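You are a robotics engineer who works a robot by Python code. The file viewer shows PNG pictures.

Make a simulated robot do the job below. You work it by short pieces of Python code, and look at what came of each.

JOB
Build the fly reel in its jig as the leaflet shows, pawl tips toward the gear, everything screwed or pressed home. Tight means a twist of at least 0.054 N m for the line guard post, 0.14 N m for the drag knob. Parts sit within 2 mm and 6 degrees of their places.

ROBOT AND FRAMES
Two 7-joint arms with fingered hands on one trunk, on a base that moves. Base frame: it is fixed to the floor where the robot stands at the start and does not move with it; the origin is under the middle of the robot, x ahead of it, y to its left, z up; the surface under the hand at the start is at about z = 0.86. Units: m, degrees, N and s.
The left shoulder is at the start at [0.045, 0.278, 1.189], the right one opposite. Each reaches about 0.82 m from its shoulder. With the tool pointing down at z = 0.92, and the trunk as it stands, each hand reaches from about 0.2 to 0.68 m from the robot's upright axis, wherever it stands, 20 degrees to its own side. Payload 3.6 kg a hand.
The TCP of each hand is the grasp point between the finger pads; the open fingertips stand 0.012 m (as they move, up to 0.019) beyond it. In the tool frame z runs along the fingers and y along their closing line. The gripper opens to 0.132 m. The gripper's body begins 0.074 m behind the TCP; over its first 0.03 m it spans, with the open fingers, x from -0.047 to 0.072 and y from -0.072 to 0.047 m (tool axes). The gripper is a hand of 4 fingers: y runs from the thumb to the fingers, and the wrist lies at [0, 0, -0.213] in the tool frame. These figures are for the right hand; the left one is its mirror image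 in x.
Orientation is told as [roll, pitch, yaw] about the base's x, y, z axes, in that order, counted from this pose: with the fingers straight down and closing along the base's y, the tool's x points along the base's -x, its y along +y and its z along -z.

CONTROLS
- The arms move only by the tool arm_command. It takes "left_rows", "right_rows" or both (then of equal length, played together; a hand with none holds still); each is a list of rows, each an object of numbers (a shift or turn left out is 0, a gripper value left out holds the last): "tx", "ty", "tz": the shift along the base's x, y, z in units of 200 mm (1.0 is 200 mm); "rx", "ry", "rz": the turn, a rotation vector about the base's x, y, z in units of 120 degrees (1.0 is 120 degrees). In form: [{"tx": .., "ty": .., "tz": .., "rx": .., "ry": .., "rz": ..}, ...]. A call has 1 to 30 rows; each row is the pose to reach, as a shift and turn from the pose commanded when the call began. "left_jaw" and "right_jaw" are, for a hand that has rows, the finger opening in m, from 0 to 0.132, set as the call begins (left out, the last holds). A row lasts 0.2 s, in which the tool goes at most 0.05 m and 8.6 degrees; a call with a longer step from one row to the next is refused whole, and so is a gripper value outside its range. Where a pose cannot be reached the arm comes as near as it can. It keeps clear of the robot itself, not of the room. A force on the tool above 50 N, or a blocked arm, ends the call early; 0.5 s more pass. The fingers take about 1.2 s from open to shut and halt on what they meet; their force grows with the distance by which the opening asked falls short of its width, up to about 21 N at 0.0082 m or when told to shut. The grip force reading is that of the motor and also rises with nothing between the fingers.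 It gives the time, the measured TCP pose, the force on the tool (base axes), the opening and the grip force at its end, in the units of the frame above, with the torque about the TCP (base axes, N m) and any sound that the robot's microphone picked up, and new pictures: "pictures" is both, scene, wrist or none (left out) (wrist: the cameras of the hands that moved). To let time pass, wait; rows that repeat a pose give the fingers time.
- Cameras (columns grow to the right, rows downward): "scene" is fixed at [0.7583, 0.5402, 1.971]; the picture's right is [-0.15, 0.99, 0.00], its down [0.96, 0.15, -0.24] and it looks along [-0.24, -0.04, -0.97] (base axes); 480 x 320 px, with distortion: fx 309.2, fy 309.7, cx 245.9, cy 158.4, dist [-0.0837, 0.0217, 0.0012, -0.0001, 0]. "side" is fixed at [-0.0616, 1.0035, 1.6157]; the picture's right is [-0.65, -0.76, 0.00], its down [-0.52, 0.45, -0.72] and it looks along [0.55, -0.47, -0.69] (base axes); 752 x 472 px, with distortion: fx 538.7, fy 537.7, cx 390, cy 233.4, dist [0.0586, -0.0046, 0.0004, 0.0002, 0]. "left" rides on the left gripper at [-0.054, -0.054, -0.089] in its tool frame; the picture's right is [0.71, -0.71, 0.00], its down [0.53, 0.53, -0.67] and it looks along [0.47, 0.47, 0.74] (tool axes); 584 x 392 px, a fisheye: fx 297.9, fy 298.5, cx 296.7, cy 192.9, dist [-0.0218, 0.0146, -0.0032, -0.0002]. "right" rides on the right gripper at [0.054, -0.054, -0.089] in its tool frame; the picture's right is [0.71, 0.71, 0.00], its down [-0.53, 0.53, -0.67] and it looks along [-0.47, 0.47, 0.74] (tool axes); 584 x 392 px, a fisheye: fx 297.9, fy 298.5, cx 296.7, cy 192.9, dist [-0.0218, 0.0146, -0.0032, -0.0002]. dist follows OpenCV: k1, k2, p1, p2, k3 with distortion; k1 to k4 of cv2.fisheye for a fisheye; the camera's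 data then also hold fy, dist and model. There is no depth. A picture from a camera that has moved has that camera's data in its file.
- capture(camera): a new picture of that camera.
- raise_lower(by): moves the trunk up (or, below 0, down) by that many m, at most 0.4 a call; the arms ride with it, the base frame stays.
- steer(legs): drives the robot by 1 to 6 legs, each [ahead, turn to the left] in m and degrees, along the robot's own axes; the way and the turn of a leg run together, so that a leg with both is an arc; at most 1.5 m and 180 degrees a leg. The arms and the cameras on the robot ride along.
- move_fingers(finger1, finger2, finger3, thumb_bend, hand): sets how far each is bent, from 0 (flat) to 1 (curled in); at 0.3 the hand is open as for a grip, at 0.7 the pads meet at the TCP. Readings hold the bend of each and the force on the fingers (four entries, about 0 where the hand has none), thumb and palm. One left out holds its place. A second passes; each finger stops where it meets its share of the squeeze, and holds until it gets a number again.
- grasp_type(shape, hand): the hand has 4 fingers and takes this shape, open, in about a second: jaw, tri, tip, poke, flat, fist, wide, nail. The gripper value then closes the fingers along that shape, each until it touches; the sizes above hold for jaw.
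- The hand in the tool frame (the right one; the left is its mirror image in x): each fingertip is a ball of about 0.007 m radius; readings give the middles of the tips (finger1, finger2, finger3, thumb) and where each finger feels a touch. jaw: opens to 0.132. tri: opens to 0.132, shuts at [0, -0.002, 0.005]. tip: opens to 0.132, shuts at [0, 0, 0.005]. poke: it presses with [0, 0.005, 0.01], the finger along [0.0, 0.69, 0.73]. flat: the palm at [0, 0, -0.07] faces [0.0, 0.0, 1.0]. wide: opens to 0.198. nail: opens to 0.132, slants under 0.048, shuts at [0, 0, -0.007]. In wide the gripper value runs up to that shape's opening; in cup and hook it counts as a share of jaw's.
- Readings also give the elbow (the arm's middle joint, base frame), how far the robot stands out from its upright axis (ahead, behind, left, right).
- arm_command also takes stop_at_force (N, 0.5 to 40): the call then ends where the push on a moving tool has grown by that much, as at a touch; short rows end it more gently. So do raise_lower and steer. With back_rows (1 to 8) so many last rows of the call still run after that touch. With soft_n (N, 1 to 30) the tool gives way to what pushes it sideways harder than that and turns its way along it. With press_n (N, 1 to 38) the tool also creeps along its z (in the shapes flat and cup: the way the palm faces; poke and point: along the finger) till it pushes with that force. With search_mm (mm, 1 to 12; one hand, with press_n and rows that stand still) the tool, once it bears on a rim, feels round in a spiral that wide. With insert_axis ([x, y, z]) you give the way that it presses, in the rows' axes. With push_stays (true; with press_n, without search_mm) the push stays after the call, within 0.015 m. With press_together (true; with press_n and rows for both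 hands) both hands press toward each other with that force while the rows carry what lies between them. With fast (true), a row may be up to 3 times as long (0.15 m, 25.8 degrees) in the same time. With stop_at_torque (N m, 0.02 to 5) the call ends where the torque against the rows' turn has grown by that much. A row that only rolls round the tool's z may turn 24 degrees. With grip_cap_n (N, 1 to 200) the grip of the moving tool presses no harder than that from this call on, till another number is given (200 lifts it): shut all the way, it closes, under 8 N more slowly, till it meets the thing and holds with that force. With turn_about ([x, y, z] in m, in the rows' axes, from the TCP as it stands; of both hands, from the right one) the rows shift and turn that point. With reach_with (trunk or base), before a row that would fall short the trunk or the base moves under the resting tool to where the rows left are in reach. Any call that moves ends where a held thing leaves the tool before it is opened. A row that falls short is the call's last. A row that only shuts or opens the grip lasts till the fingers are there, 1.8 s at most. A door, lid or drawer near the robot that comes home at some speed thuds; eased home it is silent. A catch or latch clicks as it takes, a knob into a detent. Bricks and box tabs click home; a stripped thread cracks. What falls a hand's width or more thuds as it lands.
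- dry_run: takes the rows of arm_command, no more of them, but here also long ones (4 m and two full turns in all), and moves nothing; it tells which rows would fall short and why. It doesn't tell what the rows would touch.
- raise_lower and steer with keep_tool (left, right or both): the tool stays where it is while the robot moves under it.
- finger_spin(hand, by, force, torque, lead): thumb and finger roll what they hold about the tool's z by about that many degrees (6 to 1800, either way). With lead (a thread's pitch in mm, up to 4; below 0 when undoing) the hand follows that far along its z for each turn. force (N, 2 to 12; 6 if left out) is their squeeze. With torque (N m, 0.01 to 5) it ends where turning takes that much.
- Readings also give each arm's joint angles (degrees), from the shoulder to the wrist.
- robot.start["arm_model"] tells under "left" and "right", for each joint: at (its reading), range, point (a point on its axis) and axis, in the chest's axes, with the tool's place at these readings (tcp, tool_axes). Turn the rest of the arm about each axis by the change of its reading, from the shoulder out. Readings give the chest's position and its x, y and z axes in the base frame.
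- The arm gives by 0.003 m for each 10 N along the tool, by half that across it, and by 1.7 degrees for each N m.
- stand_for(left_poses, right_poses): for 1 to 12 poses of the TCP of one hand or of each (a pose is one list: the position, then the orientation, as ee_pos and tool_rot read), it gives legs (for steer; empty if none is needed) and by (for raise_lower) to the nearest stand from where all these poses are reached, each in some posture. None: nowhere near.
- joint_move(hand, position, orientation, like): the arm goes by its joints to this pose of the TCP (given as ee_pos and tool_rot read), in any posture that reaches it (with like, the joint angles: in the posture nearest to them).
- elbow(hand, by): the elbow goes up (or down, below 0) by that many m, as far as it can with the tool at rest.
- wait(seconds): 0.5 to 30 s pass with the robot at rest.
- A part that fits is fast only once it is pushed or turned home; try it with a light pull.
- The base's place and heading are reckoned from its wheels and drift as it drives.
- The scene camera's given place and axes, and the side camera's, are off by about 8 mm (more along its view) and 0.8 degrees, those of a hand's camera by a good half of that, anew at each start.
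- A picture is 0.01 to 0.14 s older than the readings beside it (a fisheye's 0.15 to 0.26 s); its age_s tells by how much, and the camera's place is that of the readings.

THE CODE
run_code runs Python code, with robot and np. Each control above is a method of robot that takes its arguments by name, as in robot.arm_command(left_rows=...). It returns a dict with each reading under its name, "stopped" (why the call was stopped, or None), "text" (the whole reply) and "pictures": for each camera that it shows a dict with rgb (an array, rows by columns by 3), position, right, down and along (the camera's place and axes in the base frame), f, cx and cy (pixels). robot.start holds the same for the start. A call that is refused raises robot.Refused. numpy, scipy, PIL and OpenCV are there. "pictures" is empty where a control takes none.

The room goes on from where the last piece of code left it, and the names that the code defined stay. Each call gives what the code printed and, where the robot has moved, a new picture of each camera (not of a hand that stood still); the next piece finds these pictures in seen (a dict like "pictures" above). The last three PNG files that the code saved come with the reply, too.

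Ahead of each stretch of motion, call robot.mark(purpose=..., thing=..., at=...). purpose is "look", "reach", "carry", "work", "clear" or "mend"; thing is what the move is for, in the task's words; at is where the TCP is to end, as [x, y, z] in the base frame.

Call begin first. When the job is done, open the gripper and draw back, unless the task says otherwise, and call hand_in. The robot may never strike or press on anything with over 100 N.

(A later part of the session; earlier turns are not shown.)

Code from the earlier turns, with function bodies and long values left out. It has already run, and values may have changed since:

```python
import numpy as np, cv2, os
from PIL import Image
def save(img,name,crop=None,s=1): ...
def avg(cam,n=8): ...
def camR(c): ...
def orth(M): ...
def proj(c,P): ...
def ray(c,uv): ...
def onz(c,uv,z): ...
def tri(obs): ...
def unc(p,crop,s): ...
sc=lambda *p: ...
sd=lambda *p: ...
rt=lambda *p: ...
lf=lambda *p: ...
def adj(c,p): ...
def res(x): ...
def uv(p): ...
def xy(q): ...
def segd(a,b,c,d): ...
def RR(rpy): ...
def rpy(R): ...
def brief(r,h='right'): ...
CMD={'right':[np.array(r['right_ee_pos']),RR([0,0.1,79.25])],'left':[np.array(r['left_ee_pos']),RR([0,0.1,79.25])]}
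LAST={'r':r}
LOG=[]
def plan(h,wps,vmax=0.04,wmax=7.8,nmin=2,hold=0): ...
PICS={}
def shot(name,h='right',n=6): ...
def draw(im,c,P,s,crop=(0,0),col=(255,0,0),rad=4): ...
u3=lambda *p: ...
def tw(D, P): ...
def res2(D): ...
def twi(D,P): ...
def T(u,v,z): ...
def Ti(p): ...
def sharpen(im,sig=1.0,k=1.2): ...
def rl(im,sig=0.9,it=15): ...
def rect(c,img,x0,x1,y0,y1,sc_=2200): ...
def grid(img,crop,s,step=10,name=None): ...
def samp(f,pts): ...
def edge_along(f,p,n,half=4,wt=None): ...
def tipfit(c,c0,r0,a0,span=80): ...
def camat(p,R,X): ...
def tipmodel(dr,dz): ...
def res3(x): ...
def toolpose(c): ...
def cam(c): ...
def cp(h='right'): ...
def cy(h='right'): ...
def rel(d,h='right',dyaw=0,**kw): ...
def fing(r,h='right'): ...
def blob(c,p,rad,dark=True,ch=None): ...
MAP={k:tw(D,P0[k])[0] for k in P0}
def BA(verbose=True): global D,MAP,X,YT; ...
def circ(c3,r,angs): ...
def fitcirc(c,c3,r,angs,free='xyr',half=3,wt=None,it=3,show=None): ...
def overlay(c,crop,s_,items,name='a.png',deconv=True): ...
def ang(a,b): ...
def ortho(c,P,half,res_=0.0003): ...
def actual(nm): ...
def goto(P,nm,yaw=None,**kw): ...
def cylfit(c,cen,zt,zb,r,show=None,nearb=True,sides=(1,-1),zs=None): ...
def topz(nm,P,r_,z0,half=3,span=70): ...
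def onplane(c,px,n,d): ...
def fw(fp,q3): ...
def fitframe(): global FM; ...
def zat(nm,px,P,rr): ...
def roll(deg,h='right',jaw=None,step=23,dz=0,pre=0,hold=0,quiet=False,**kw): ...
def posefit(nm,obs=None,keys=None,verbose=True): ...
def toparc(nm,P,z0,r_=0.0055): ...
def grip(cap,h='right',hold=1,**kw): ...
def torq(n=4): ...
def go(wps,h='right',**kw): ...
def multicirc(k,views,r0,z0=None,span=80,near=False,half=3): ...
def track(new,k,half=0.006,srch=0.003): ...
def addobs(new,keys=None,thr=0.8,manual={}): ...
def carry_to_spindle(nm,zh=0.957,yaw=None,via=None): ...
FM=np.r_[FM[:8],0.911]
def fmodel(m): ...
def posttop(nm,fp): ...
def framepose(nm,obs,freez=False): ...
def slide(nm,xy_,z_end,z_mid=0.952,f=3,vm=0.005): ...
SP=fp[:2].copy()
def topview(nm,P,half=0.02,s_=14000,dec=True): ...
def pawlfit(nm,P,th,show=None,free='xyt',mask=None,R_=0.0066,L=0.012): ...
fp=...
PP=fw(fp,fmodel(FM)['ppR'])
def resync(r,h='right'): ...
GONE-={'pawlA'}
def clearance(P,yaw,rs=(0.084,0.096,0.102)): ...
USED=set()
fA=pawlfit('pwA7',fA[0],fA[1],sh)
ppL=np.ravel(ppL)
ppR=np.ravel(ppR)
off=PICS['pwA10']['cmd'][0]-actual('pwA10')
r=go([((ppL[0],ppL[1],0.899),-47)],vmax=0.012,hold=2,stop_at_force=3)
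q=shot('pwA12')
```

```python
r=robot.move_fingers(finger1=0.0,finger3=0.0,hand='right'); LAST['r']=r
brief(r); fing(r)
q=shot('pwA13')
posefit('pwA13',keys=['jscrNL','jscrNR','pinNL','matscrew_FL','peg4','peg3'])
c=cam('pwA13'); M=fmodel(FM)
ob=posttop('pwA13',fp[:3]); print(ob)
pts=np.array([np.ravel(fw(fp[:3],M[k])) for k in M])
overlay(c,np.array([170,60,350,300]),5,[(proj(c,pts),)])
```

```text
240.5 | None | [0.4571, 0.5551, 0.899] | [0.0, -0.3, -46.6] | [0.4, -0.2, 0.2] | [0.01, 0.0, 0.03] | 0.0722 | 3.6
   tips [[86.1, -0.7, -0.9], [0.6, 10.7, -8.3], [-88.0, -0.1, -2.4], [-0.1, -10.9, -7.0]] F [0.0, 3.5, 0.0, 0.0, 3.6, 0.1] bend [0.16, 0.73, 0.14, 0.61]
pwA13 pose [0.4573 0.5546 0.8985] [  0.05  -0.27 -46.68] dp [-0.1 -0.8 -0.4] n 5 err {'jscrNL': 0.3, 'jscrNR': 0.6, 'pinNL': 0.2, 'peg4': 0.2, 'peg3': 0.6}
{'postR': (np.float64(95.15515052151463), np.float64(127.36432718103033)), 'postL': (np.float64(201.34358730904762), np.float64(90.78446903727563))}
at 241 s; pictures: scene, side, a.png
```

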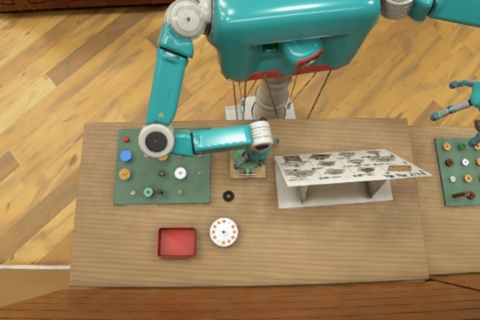

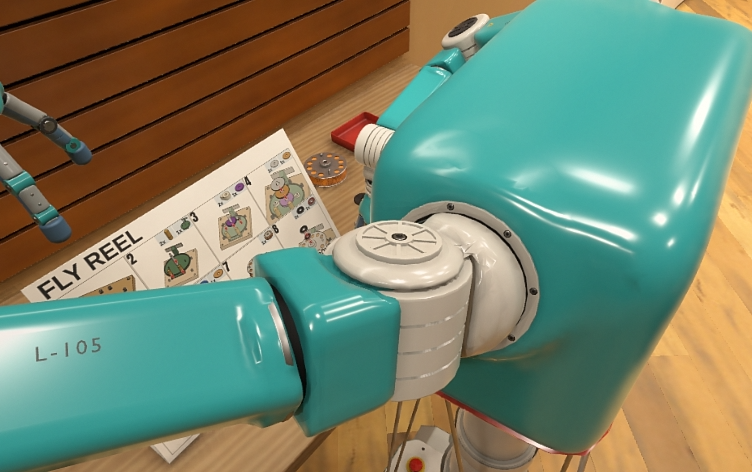

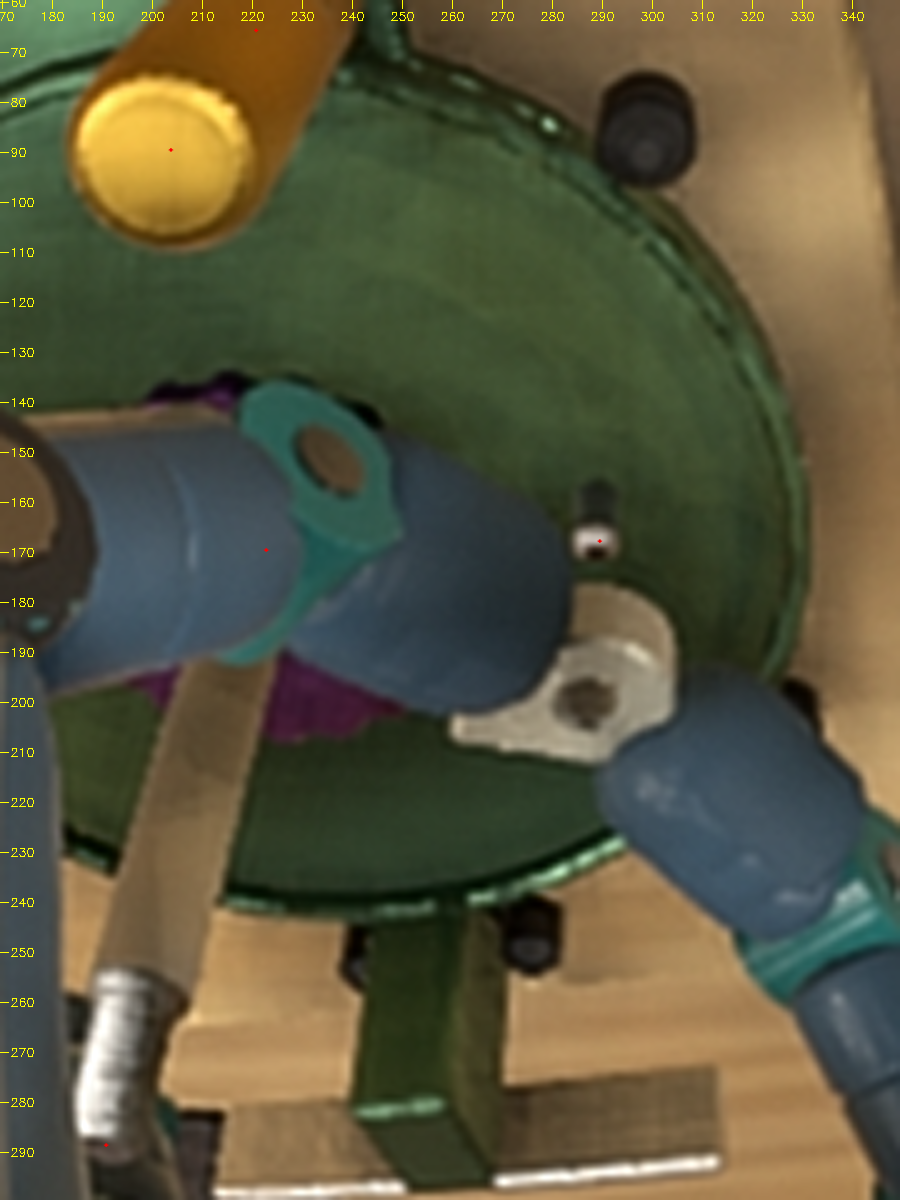

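```python
c=cam('pwA13'); p,R=PICS['pwA13']['pose']
show=[]
def hole_tool(nm,px):
    c=cam(nm); p,R=PICS[nm].get('pose') or toolpose(PICS[nm]); o=c['position']; d=ray(c,px); d=np.ravel(d)
    ot=R.T@(o-p); dt=R.T@d; ym=(PICS[nm]['tips'][1][1]+PICS[nm]['tips'][3][1])/2
    t=(ym-ot[1])/dt[1]; return ot+t*dt
for px in [(286.6,200.2),(287.7,199.5)]: print(hole_tool('pwA13',px)*1000)
ht=hole_tool('pwA13',(286.8,200)); Hw=p+R@ht
x,e=fitcirc(c,Hw,0.0021,np.arange(0,360,15),'xyr',half=2,wt=np.array([1,1,1.]),show=show); print('hole',x,e,proj(c,x[:3]))
pin=np.ravel(onz(c,(288.6,168.0),0.8841))
x2,e=fitcirc(c,pin,0.0015,np.arange(0,360,15),'xyr',half=2,wt=np.array([-1,-1,-1.]),show=show); print('pin',x2,e,proj(c,x2[:3]))
print(pawlfit('pwA13',Hw,-80,show,mask=lambda p:((p[:,1]>203)&(p[:,0]<289))|((p[:,0]>284)&(p[:,1]<200))))
overlay(c,np.array([250,150,320,220]),14,show)
```

```text
[-0.1862 -0.1    -7.4293]
[ 0.4179 -0.1    -7.4996]
hole [0.4574 0.5544 0.9059 0.0024] 0.2695545454881967 [[286.5168 200.2392]]
pin [0.4586 0.5544 0.8841 0.0015] 0.23965000075354348 [[288.0579 167.5476]]
(array([0.4571, 0.5546, 0.9059]), np.float64(-71.8), np.float64(0.04), 0.16)
at 241 s; pictures: a.png
```

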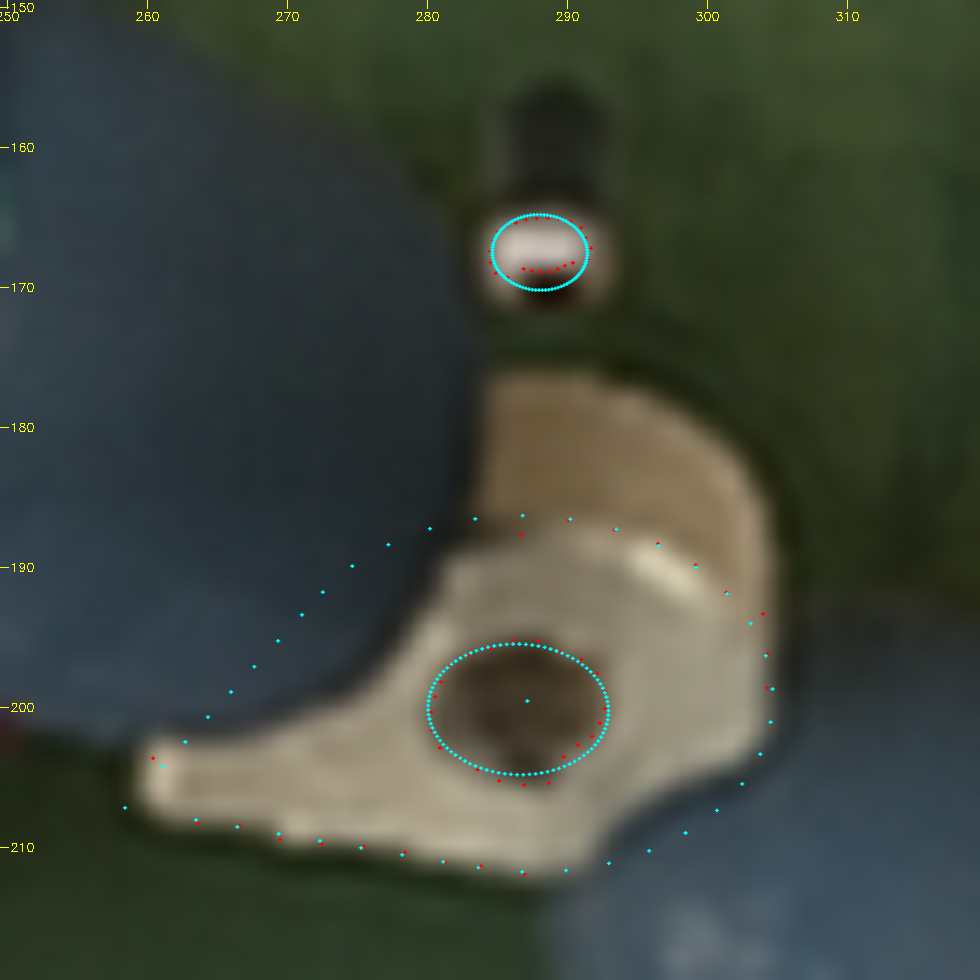

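```python
print(PP if 'PP' in globals() else None, fA)
ims=[topview('pwA1',np.array([0.5281,0.3374,0.8762]),half=0.016,s_=14000),topview('pwA2',np.array([0.5281,0.3374,0.8762]),half=0.016,s_=14000),topview('pwA6',np.array([0.5295,0.339,0.8762]),half=0.016,s_=14000),
     topview('pwA7',np.array([0.5295,0.339,0.8762]),half=0.016,s_=14000),topview('pwA10',actual('pwA10')+[0,0,0.0074],half=0.016,s_=14000),topview('pwA13',np.array([0.4573,0.5545,0.9059]),half=0.016,s_=14000)]
Image.fromarray(np.vstack([np.hstack(ims[:3]),np.hstack(ims[3:])])).save('a.png')
```

```text
[0.4701 0.4898 0.8841] (array([0.5279, 0.3398, 0.8762]), np.float64(28.2), np.float64(-0.24), 0.2)
at 241 s; pictures: a.png
```

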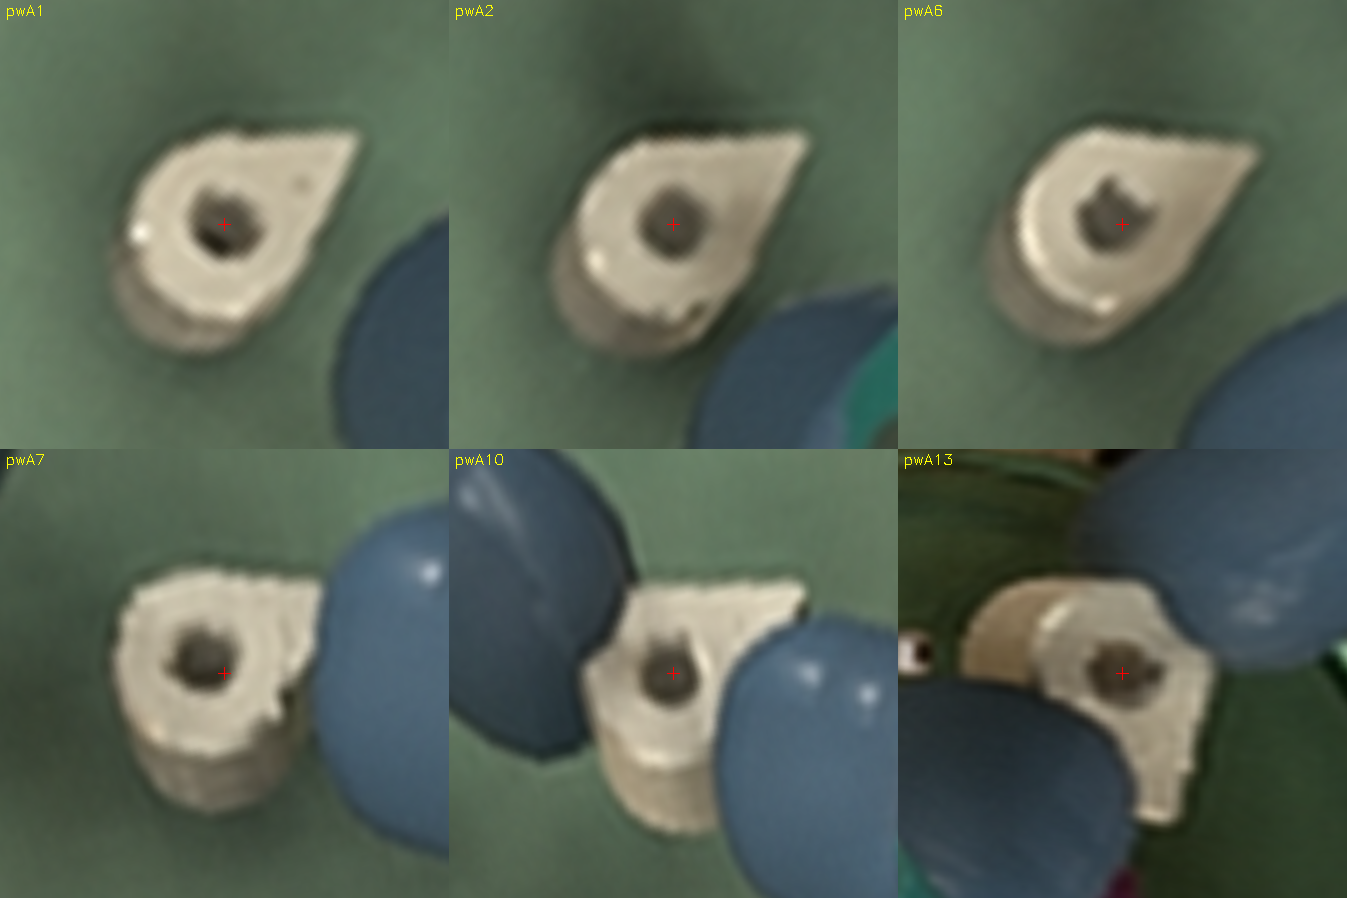

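```python
PIN=np.array([0.4587,0.5545,0.8841]); HT=np.array([-0.0001,-0.0001,-0.0047])
off=PICS['pwA13']['cmd'][0]-actual('pwA13'); print('off',off)
E=[0,-5.5+0.0,-55.5]
tg=PIN+[0,0,0.0027+0.0035]-RR(E)@HT
robot.mark(purpose='carry',thing='pawl',at=[float(tg[0]),float(tg[1]),0.877])
r=go([(tg+off*[0.7,0.7,1],E)],vmax=0.005,wmax=4,hold=2)
fing(r)
q=shot('pwA14')
posefit('pwA14',keys=['jscrNL','jscrNR','pinNL','matscrew_FL','peg4','peg3'])
p,R=PICS['pwA14']['pose']; print('hole',p+R@HT,'err mm',np.round((p+R@HT-PIN)*1000,1))
c=cam('pwA14'); ob=posttop('pwA14',fp[:3]); ob0=posttop('pwA13',fp[:3])
for k in ob: print(k,onz(c,ob[k],0.9117),onz(cam('pwA13'),ob0[k],0.9117))
overlay(c,np.array([170,60,350,300]),5,[(proj(c,np.array([PIN,PIN-[0,0,0.0078]])),)])
```

```text
off [0.0014 0.0004 0.0005]
242.2 | None | [0.4592, 0.5535, 0.8861] | [0.2, -5.8, -54.9] | [1.9, -0.1, 1.7] | [0.0, 0.15, 0.08] | 0.0731 | 4.6
   meas-cmd mm [-0.8 -1.  -0. ] elbow [0.5283, 0.2986, 1.1567] q [54.5, 33.2, -83.9, 113.2, 54.2, -87.1, 76.1]
    ["right joints allow a turn about the tool's z of: [130.0, -280.0]"]
   tips [[87.0, 0.1, -1.8], [0.6, 10.7, -8.3], [-88.7, -0.2, -4.3], [0.3, -11.8, -7.9]] F [0.0, 3.4, 0.0, 0.0, 6.7, 0.0] bend [0.14, 0.73, 0.13, 0.61]
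pwA14 pose [0.4597 0.554  0.8852] [  0.22  -5.71 -55.02] dp [ 0.4  0.2 -0.9] n 3 err {'jscrNR': 0.8, 'pinNL': 0.1, 'peg3': 0.2}
hole [0.4594 0.5542 0.8899] err mm [ 0.7 -0.3  5.8]
postR [0.4167 0.4915 0.9117] [0.4165 0.4915 0.9117]
at 242 s; pictures: scene, right, side, a.png
```

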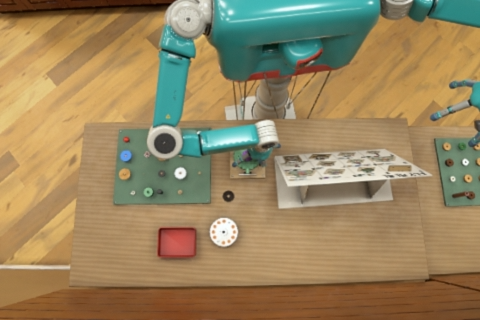

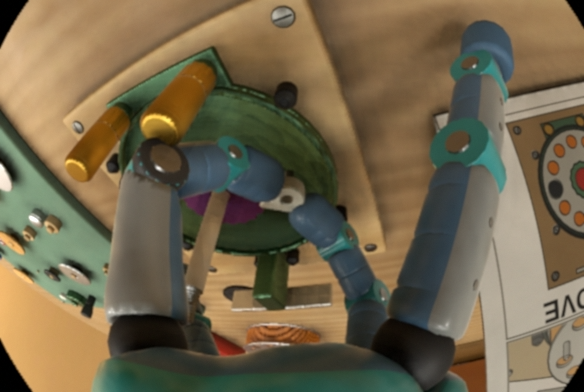

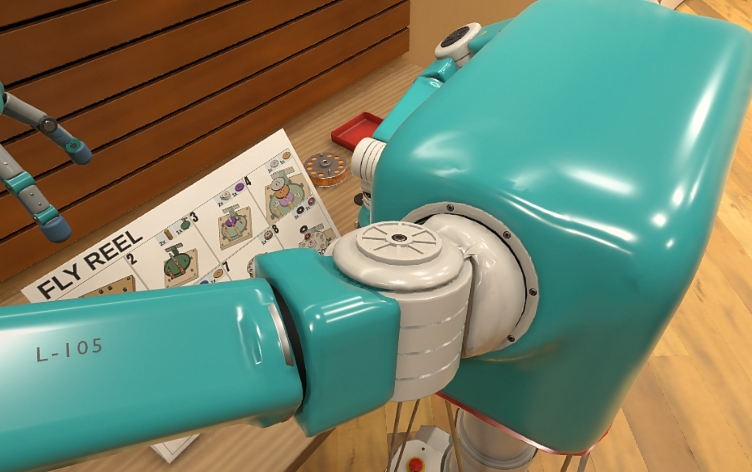

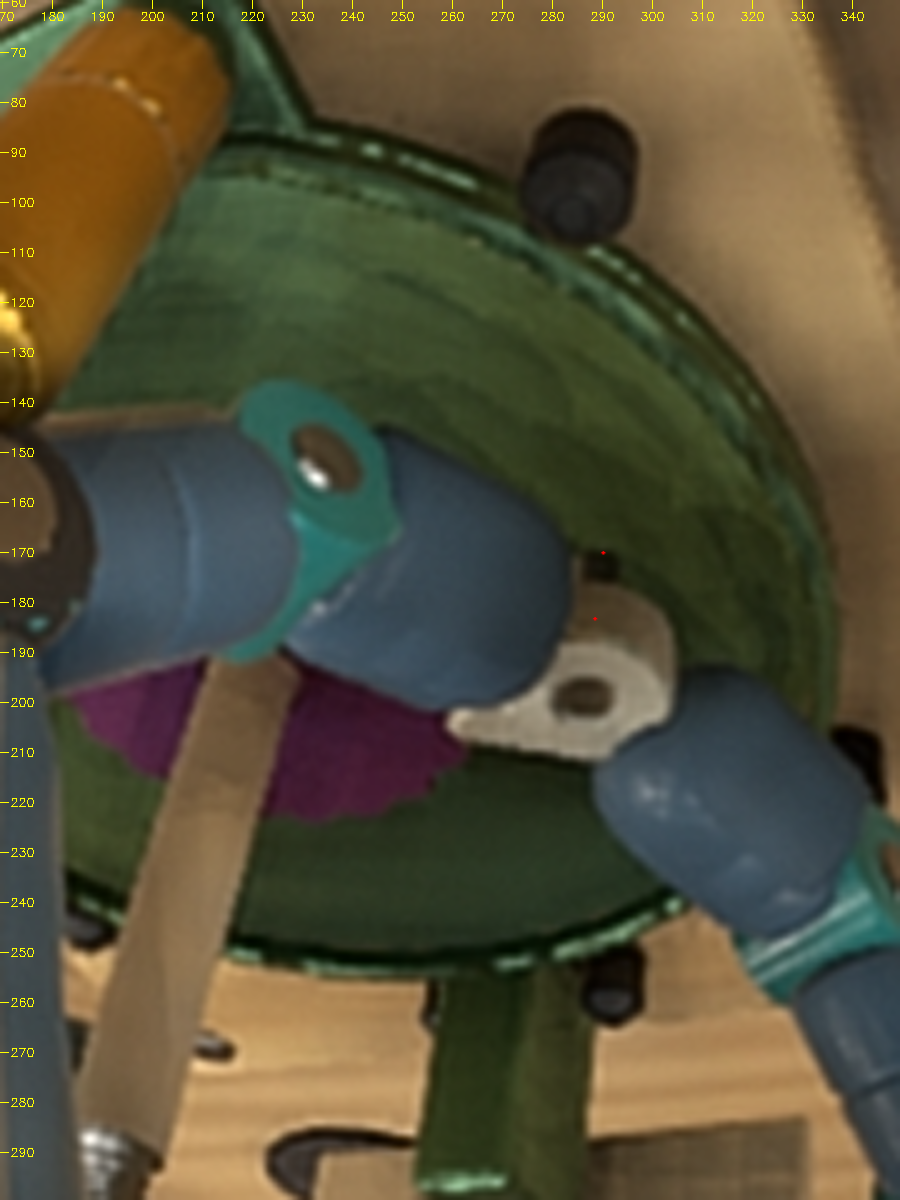

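```python
off=np.array([0.0007,0.0004,0.0007])
E=[0,-1.0,-46.0]
tg=PIN+[0,0,0.0027+0.0035]-RR(E)@HT
robot.mark(purpose='mend',thing='pawl',at=[float(tg[0]),float(tg[1]),float(tg[2])])
r=go([(tg+off,E)],vmax=0.005,wmax=5,hold=2)
fing(r)
q=shot('pwA15')
posefit('pwA15',keys=['jscrNL','jscrNR','pinNL','matscrew_FL','peg4','peg3'])
p,R=PICS['pwA15']['pose']; print('hole',p+R@HT,'err mm',np.round((p+R@HT-PIN)*1000,1))
c=cam('pwA15'); ob=posttop('pwA15',fp[:3]); ob0=posttop('pwA13',fp[:3])
for k in ob: print(k,onz(c,ob[k],0.9117),onz(cam('pwA13'),ob0[k],0.9117))
overlay(c,np.array([240,140,330,230]),11,[(proj(c,np.array([PIN,PIN-[0,0,0.0078]])),proj(c,circ(PIN-[0,0,0.0078],0.0015,np.arange(0,360,20))),proj(c,p+R@np.array([-0.0001,-0.0001,-0.0074])))])
```

```text
243.5 | None | [0.4589, 0.5556, 0.8853] | [0.1, -1.6, -45.7] | [0.3, 0.2, -0.2] | [0.0, -0.02, 0.0] | 0.0747 | 3.8
   meas-cmd mm [-0.6  0.6 -1. ] elbow [0.5279, 0.2852, 1.1654] q [54.7, 35.8, -84.2, 114.3, 55.4, -81.8, 65.8]
    ["right joints allow a turn about the tool's z of: [150.0, -280.0]"]
   tips [[88.6, -0.3, -3.0], [0.6, 10.7, -8.3], [-91.6, -0.5, -4.9], [0.3, -11.8, -7.9]] F [0.0, 3.5, 0.1, 0.0, 3.4, 0.0] bend [0.13, 0.73, 0.11, 0.61]
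pwA15 pose [0.458  0.5549 0.8851] [  0.12  -1.53 -45.57] dp [-0.7 -0.6 -0.4] n 5 err {'jscrNL': 0.7, 'jscrNR': 0.6, 'pinNL': 0.3, 'peg4': 0.4, 'peg3': 0.3}
hole [0.4579 0.5548 0.8898] err mm [-0.8  0.3  5.7]
postR [0.4167 0.4916 0.9117] [0.4165 0.4915 0.9117]
postL [0.4096 0.5332 0.9117] [0.4094 0.5333 0.9117]
at 244 s; pictures: scene, right, side, a.png
```

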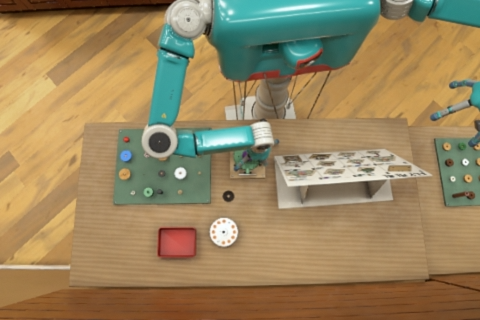

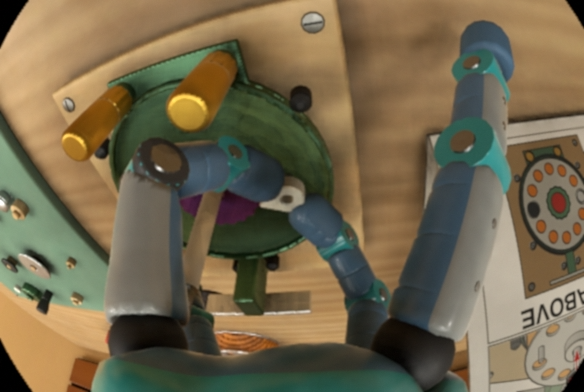

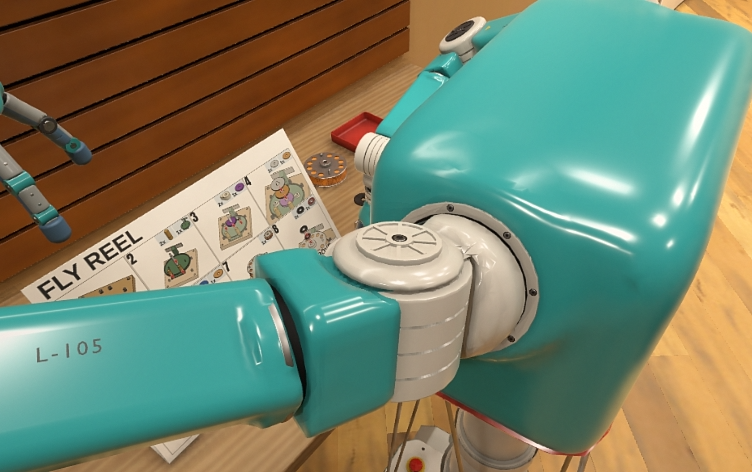

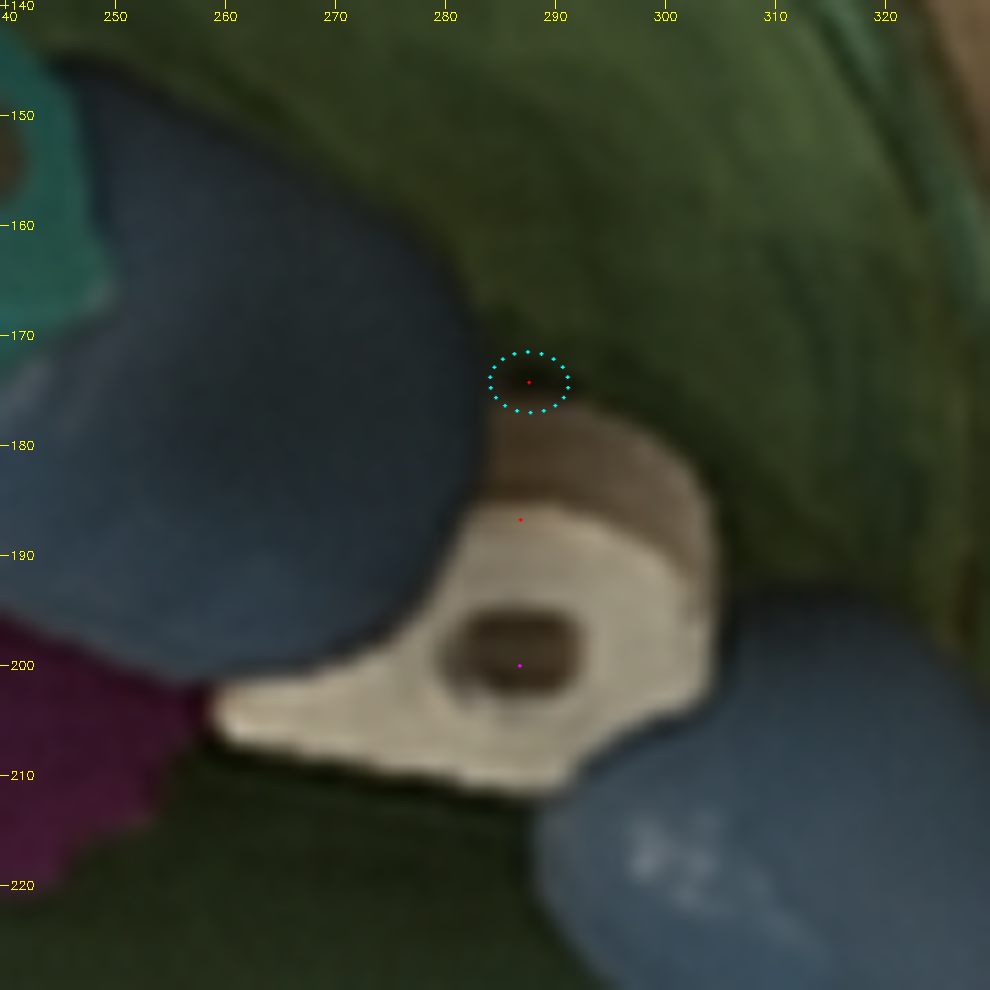

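```python
robot.mark(purpose='carry',thing='pawl',at=[0.4587,0.5545,0.877])
p0=cp()
r=go([(p0+[0.0012,0,-0.0008],E),(p0+[0.0012,0,-0.003],E),(p0+[0.0012,0,-0.0083],E)],vmax=0.0016,hold=1,stop_at_force=2.0)
fing(r)
q=shot('pwA16')
posefit('pwA16',keys=['jscrNL','jscrNR','pinNL','matscrew_FL','peg4','peg3'])
p,R=PICS['pwA16']['pose']; print('hole',p+R@HT,'err mm',np.round((p+R@HT-PIN)*1000,1))
c=cam('pwA16'); ob=posttop('pwA16',fp[:3])
for k in ob: print(k,onz(c,ob[k],0.9117))
overlay(c,np.array([240,140,330,230]),11,[(proj(c,np.array([PIN,PIN-[0,0,0.0078]])),proj(c,circ(PIN,0.0015,np.arange(0,360,30))),proj(c,p+R@np.array([-0.0001,-0.0001,-0.0074])))])
```

```text
245.7 | stopped in row 8 (right hand): the force on the tool changed by as much as was asked; the commanded pose now lies on the row's line, as far along as the tool got | [0.4604, 0.5561, 0.8781] | [0.3, -1.7, -45.8] | [1.1, -1.2, 2.8] | [0.04, 0.0, 0.04] | 0.0779 | 4.7
   meas-cmd mm [-0.3  1.1  0.1] elbow [0.5293, 0.2866, 1.1604] q [54.0, 35.5, -84.6, 113.1, 54.6, -81.0, 65.3]
    ["right joints allow a turn about the tool's z of: [160.0, -280.0]", "stopped in row 8 (right hand): the force on the tool changed by as much as was asked; the commanded pose now lies on the row's line, as far along as the tool got"]
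   tips [[92.1, -0.1, -5.9], [1.2, 9.9, -8.6], [-92.0, 0.0, -5.8], [0.6, -12.1, -6.8]] F [0.1, 5.7, 0.1, 0.0, 3.5, 0.0] bend [0.1, 0.73, 0.1, 0.6]
pwA16 pose [0.4595 0.555  0.8777] [  0.28  -1.51 -45.65] dp [ 0.1 -0.7 -0.6] n 5 err {'jscrNL': 0.4, 'jscrNR': 1.0, 'pinNL': 0.4, 'peg4': 0.4, 'peg3': 0.4}
hole [0.4594 0.5549 0.8824] err mm [ 0.7  0.4 -1.7]
postR [0.4168 0.4912 0.9117]
at 246 s; pictures: scene, right, side, a.png
```

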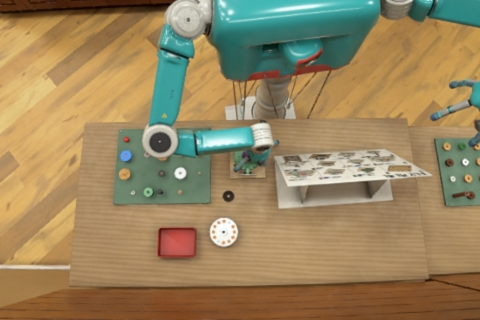

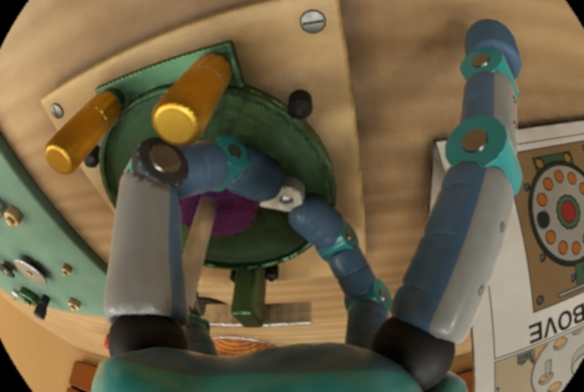

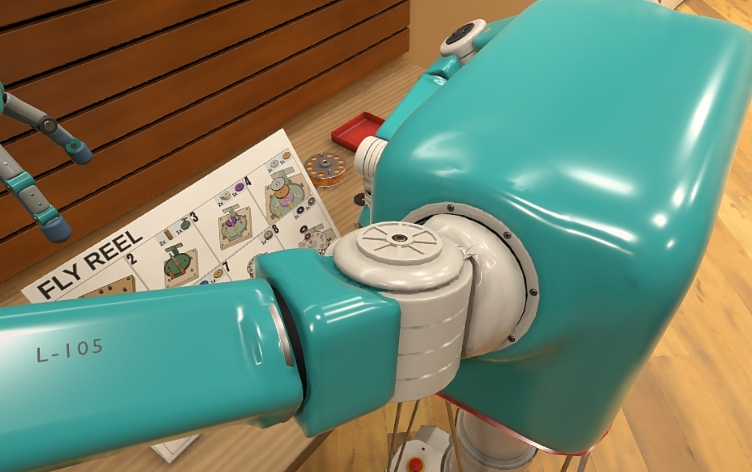

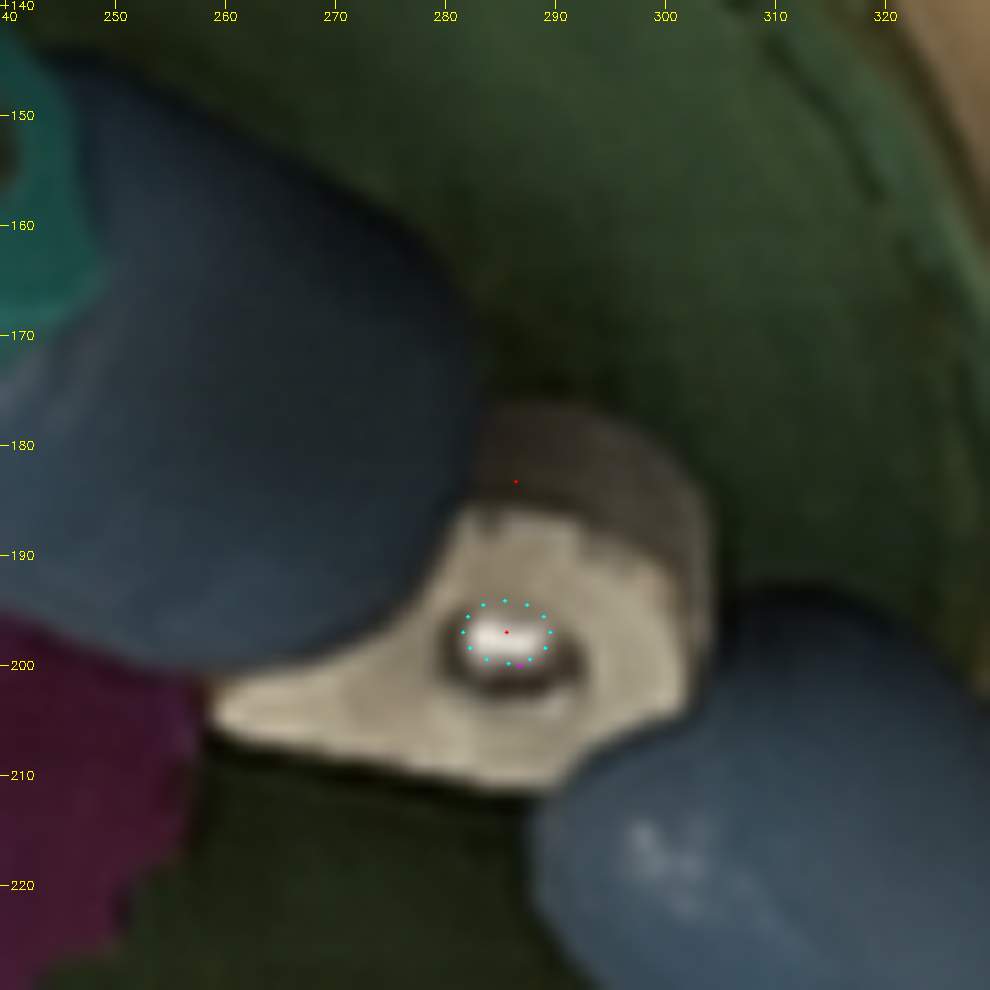

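```python
print(r['right_touch'], r['right_mean force'] if 'right_mean force' in r else None)
c=cam('pwA16'); p,R=PICS['pwA16']['pose']
F3=fp[:3]
rim=circ(np.r_[fp[:2],0.8795],0.0517,np.arange(0,360,5)); rim2=circ(np.r_[fp[:2],0.8795],0.049,np.arange(0,360,5))
tp=[p+R@np.array(t) for t in r['right_touch'] if t is not None]; print(tp,[np.linalg.norm(t[:2]-fp[:2]) for t in tp])
print(pawlfit('pwA16',p+R@np.array([0,-0.0005,-0.0074]),-72,None,mask=lambda p:((p[:,1]>203)&(p[:,0]<288))|((p[:,0]>284)&(p[:,1]<200))))
overlay(c,np.array([200,130,400,330]),5,[(proj(c,rim),proj(c,rim2),proj(c,np.array(tp)))])
```

```text
[None, [0.0009, 0.012, -0.0056], None, [0.0003, -0.0064, -0.0078]] None
[array([0.4674, 0.5641, 0.8833]), array([0.4546, 0.5508, 0.8854])] [np.float64(0.04183576437696097), np.float64(0.030123156101847157)]
(array([0.4588, 0.554 , 0.8851]), np.float64(-73.2), np.float64(-0.16), 0.21)
at 246 s; pictures: a.png
```

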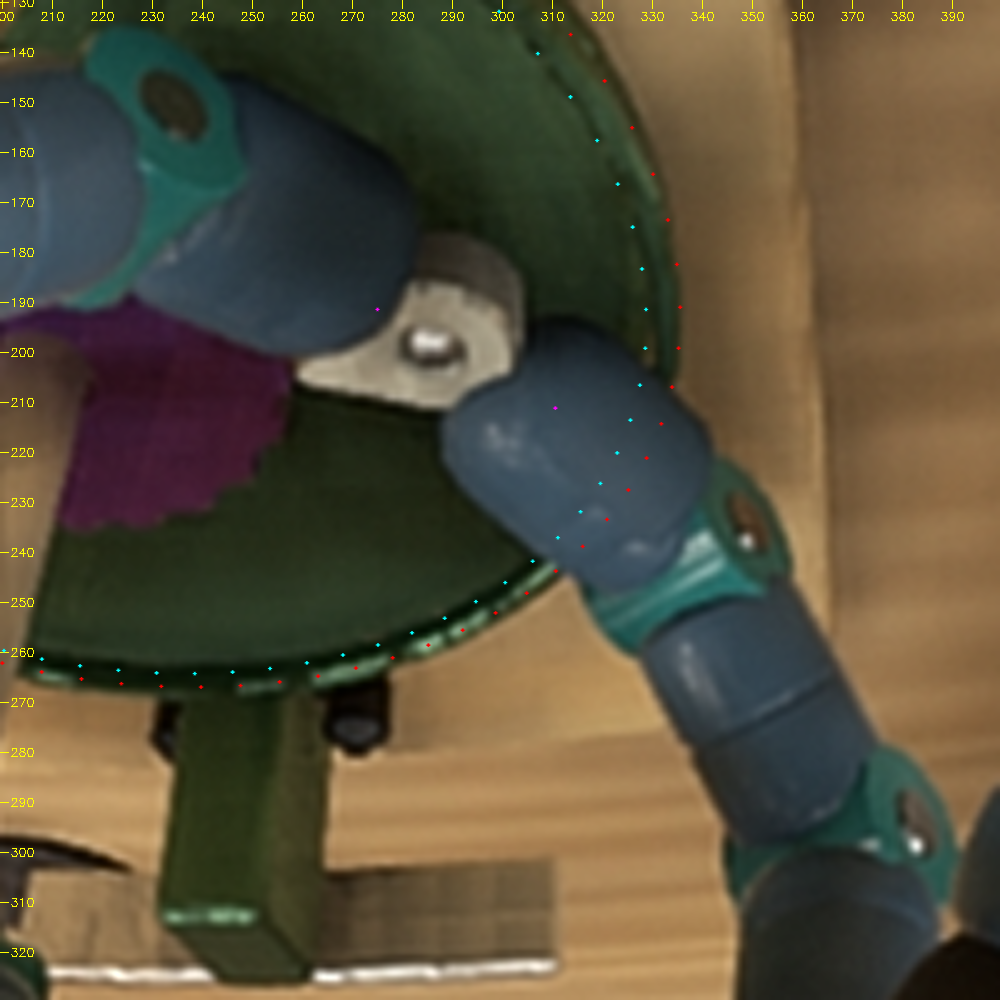

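```python
robot.mark(purpose='work',thing='pawl',at=[0.459,0.5545,0.879])
CMD['right'][0]=np.array([0.4607,0.5552,0.8783])
E=[0,-1.0,-50.0]
r=go([(cp()+[-0.0002,-0.0003,0.001],E)],vmax=0.002,wmax=2,hold=2)
fing(r); print(r['right_touch'])
def look_pawl(nm,th):
    q=shot(nm); posefit(nm,keys=['jscrNL','jscrNR','pinNL','matscrew_FL','peg4','peg3'])
    p,R=PICS[nm]['pose']; c=cam(nm); ob=posttop(nm,fp[:3])
    for k in ob: print(k,onz(c,ob[k],0.9117))
    return p,R,c
p,R,c=look_pawl('pwA17',-77); show=[]
print(pawlfit('pwA17',p+R@np.array([0,-0.0005,-0.0074]),-77,show,mask=lambda p:((p[:,1]>203)&(p[:,0]<288))|((p[:,0]>284)&(p[:,1]<200))))
overlay(c,np.array([240,140,330,230]),11,show)
```

```text
247.1 | None | [0.4596, 0.5558, 0.8776] | [0.2, -1.5, -49.6] | [-0.7, 0.1, -0.6] | [-0.01, -0.01, 0.02] | 0.0837 | 2.7
   meas-cmd mm [-0.9  0.9 -1.7] elbow [0.5233, 0.2858, 1.1555] q [53.3, 35.5, -83.7, 113.1, 54.6, -81.7, 68.5]
    ["right joints allow a turn about the tool's z of: [150.0, -290.0]"]
   tips [[97.0, 0.1, -11.3], [0.0, 11.0, -8.0], [-95.8, 0.3, -9.3], [0.6, -12.1, -6.8]] F [0.0, 2.7, 0.1, 0.1, 3.0, 0.0] bend [0.01, 0.73, 0.05, 0.6]
[None, [0.0006, 0.0058, -0.007], None, [-0.0003, -0.0069, -0.0065]]
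pwA17 pose [0.4592 0.5543 0.878 ] [  0.17  -1.44 -49.52] dp [-0.6 -0.9 -0.1] n 5 err {'jscrNL': 1.0, 'jscrNR': 0.6, 'pinNL': 0.6, 'peg4': 0.3, 'peg3': 0.5}
postR [0.4166 0.4908 0.9117]
(array([0.4584, 0.5543, 0.8854]), np.float64(-75.8), np.float64(0.05), 0.16)
at 247 s; pictures: scene, right, side, a.png
```

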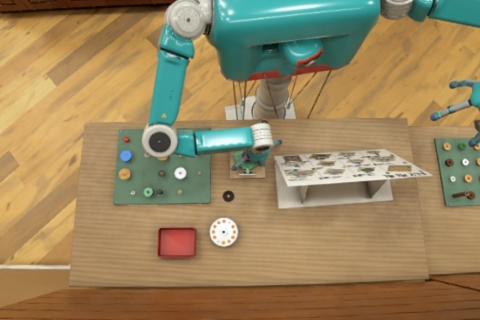

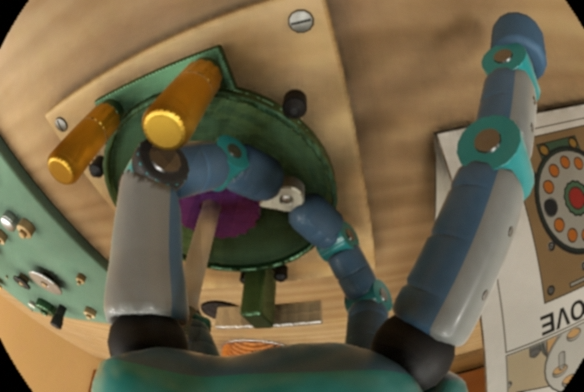

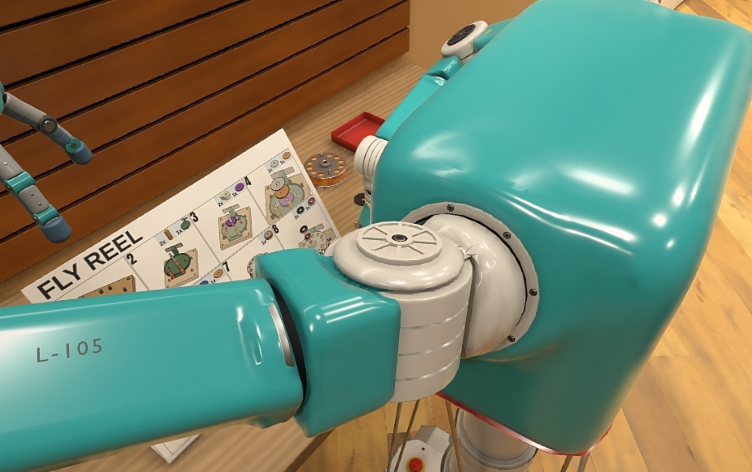

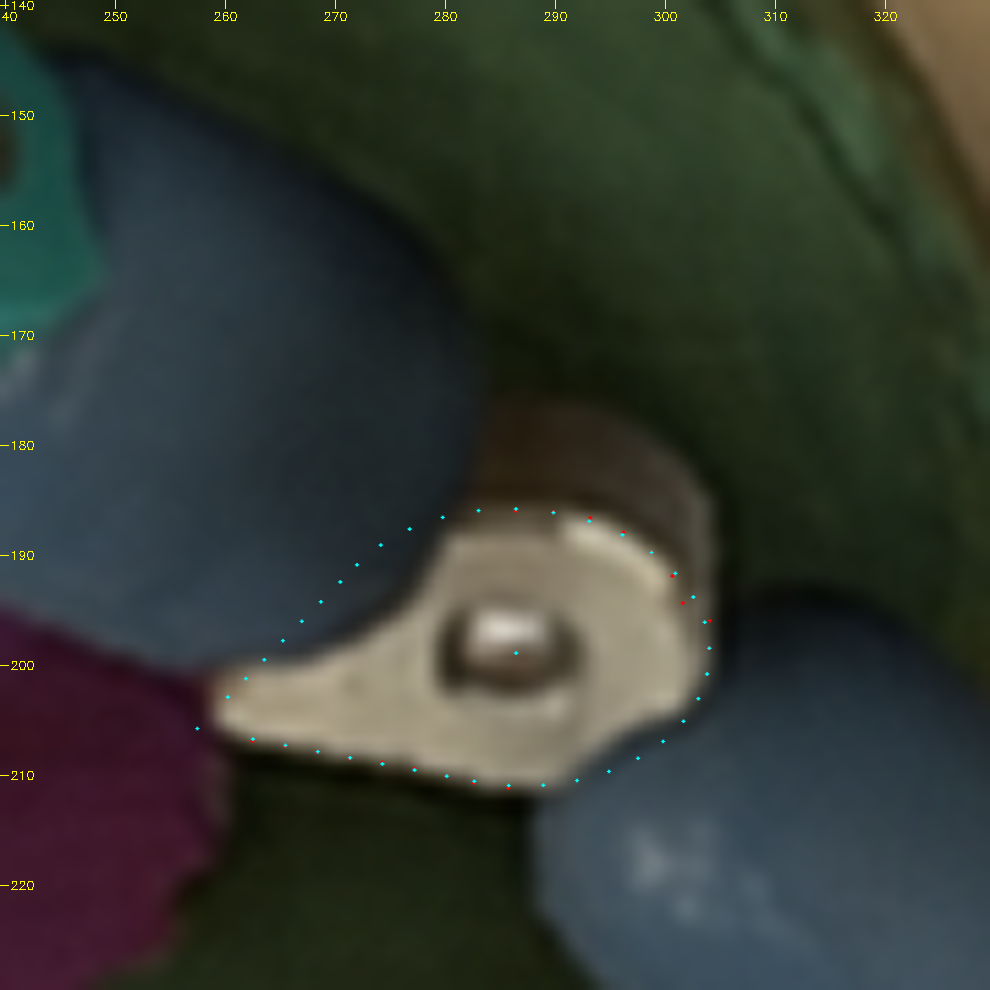

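```python
E=[0,1.0,-53.3]
r=go([(cp()+[0.0,0.0,0.0],E)],vmax=0.002,wmax=2,hold=2)
fing(r); print(r['right_touch'])
p,R,c=look_pawl('pwA18',-77); show=[]
print(pawlfit('pwA18',p+R@np.array([0,-0.0005,-0.0074]),-79,show,mask=lambda p:((p[:,1]>203)&(p[:,0]<288))|((p[:,0]>284)&(p[:,1]<200))))
overlay(c,np.array([240,140,330,230]),11,show)
```

```text
248.4 | None | [0.4598, 0.5546, 0.879] | [0.0, 0.4, -53.2] | [-0.2, -1.7, 0.4] | [-0.04, 0.02, -0.03] | 0.0839 | 2.5
   meas-cmd mm [-0.7 -0.3 -0.3] elbow [0.5199, 0.2741, 1.1554] q [52.2, 36.4, -82.3, 113.2, 55.3, -80.6, 70.4]
    ["right joints allow a turn about the tool's z of: [150.0, -300.0]"]
   tips [[97.0, 0.1, -11.3], [0.0, 11.0, -8.0], [-97.1, -0.5, -9.8], [0.6, -12.1, -6.8]] F [0.1, 2.8, 0.1, 0.1, 2.9, 0.0] bend [0.0, 0.73, 0.04, 0.6]
[None, [0.001, 0.0062, -0.0076], None, [-0.0001, -0.0069, -0.0071]]
pwA18 pose [0.459  0.5552 0.879 ] [ -0.02   0.54 -53.1 ] dp [-0.4 -0.3 -0.1] n 5 err {'jscrNL': 1.0, 'jscrNR': 1.6, 'pinNL': 0.6, 'peg4': 0.3, 'peg3': 0.6}
postR [0.4168 0.4907 0.9117]
(array([0.4583, 0.5546, 0.8864]), np.float64(-78.2), np.float64(0.23), 0.11)
at 248 s; pictures: scene, right, side, a.png
```

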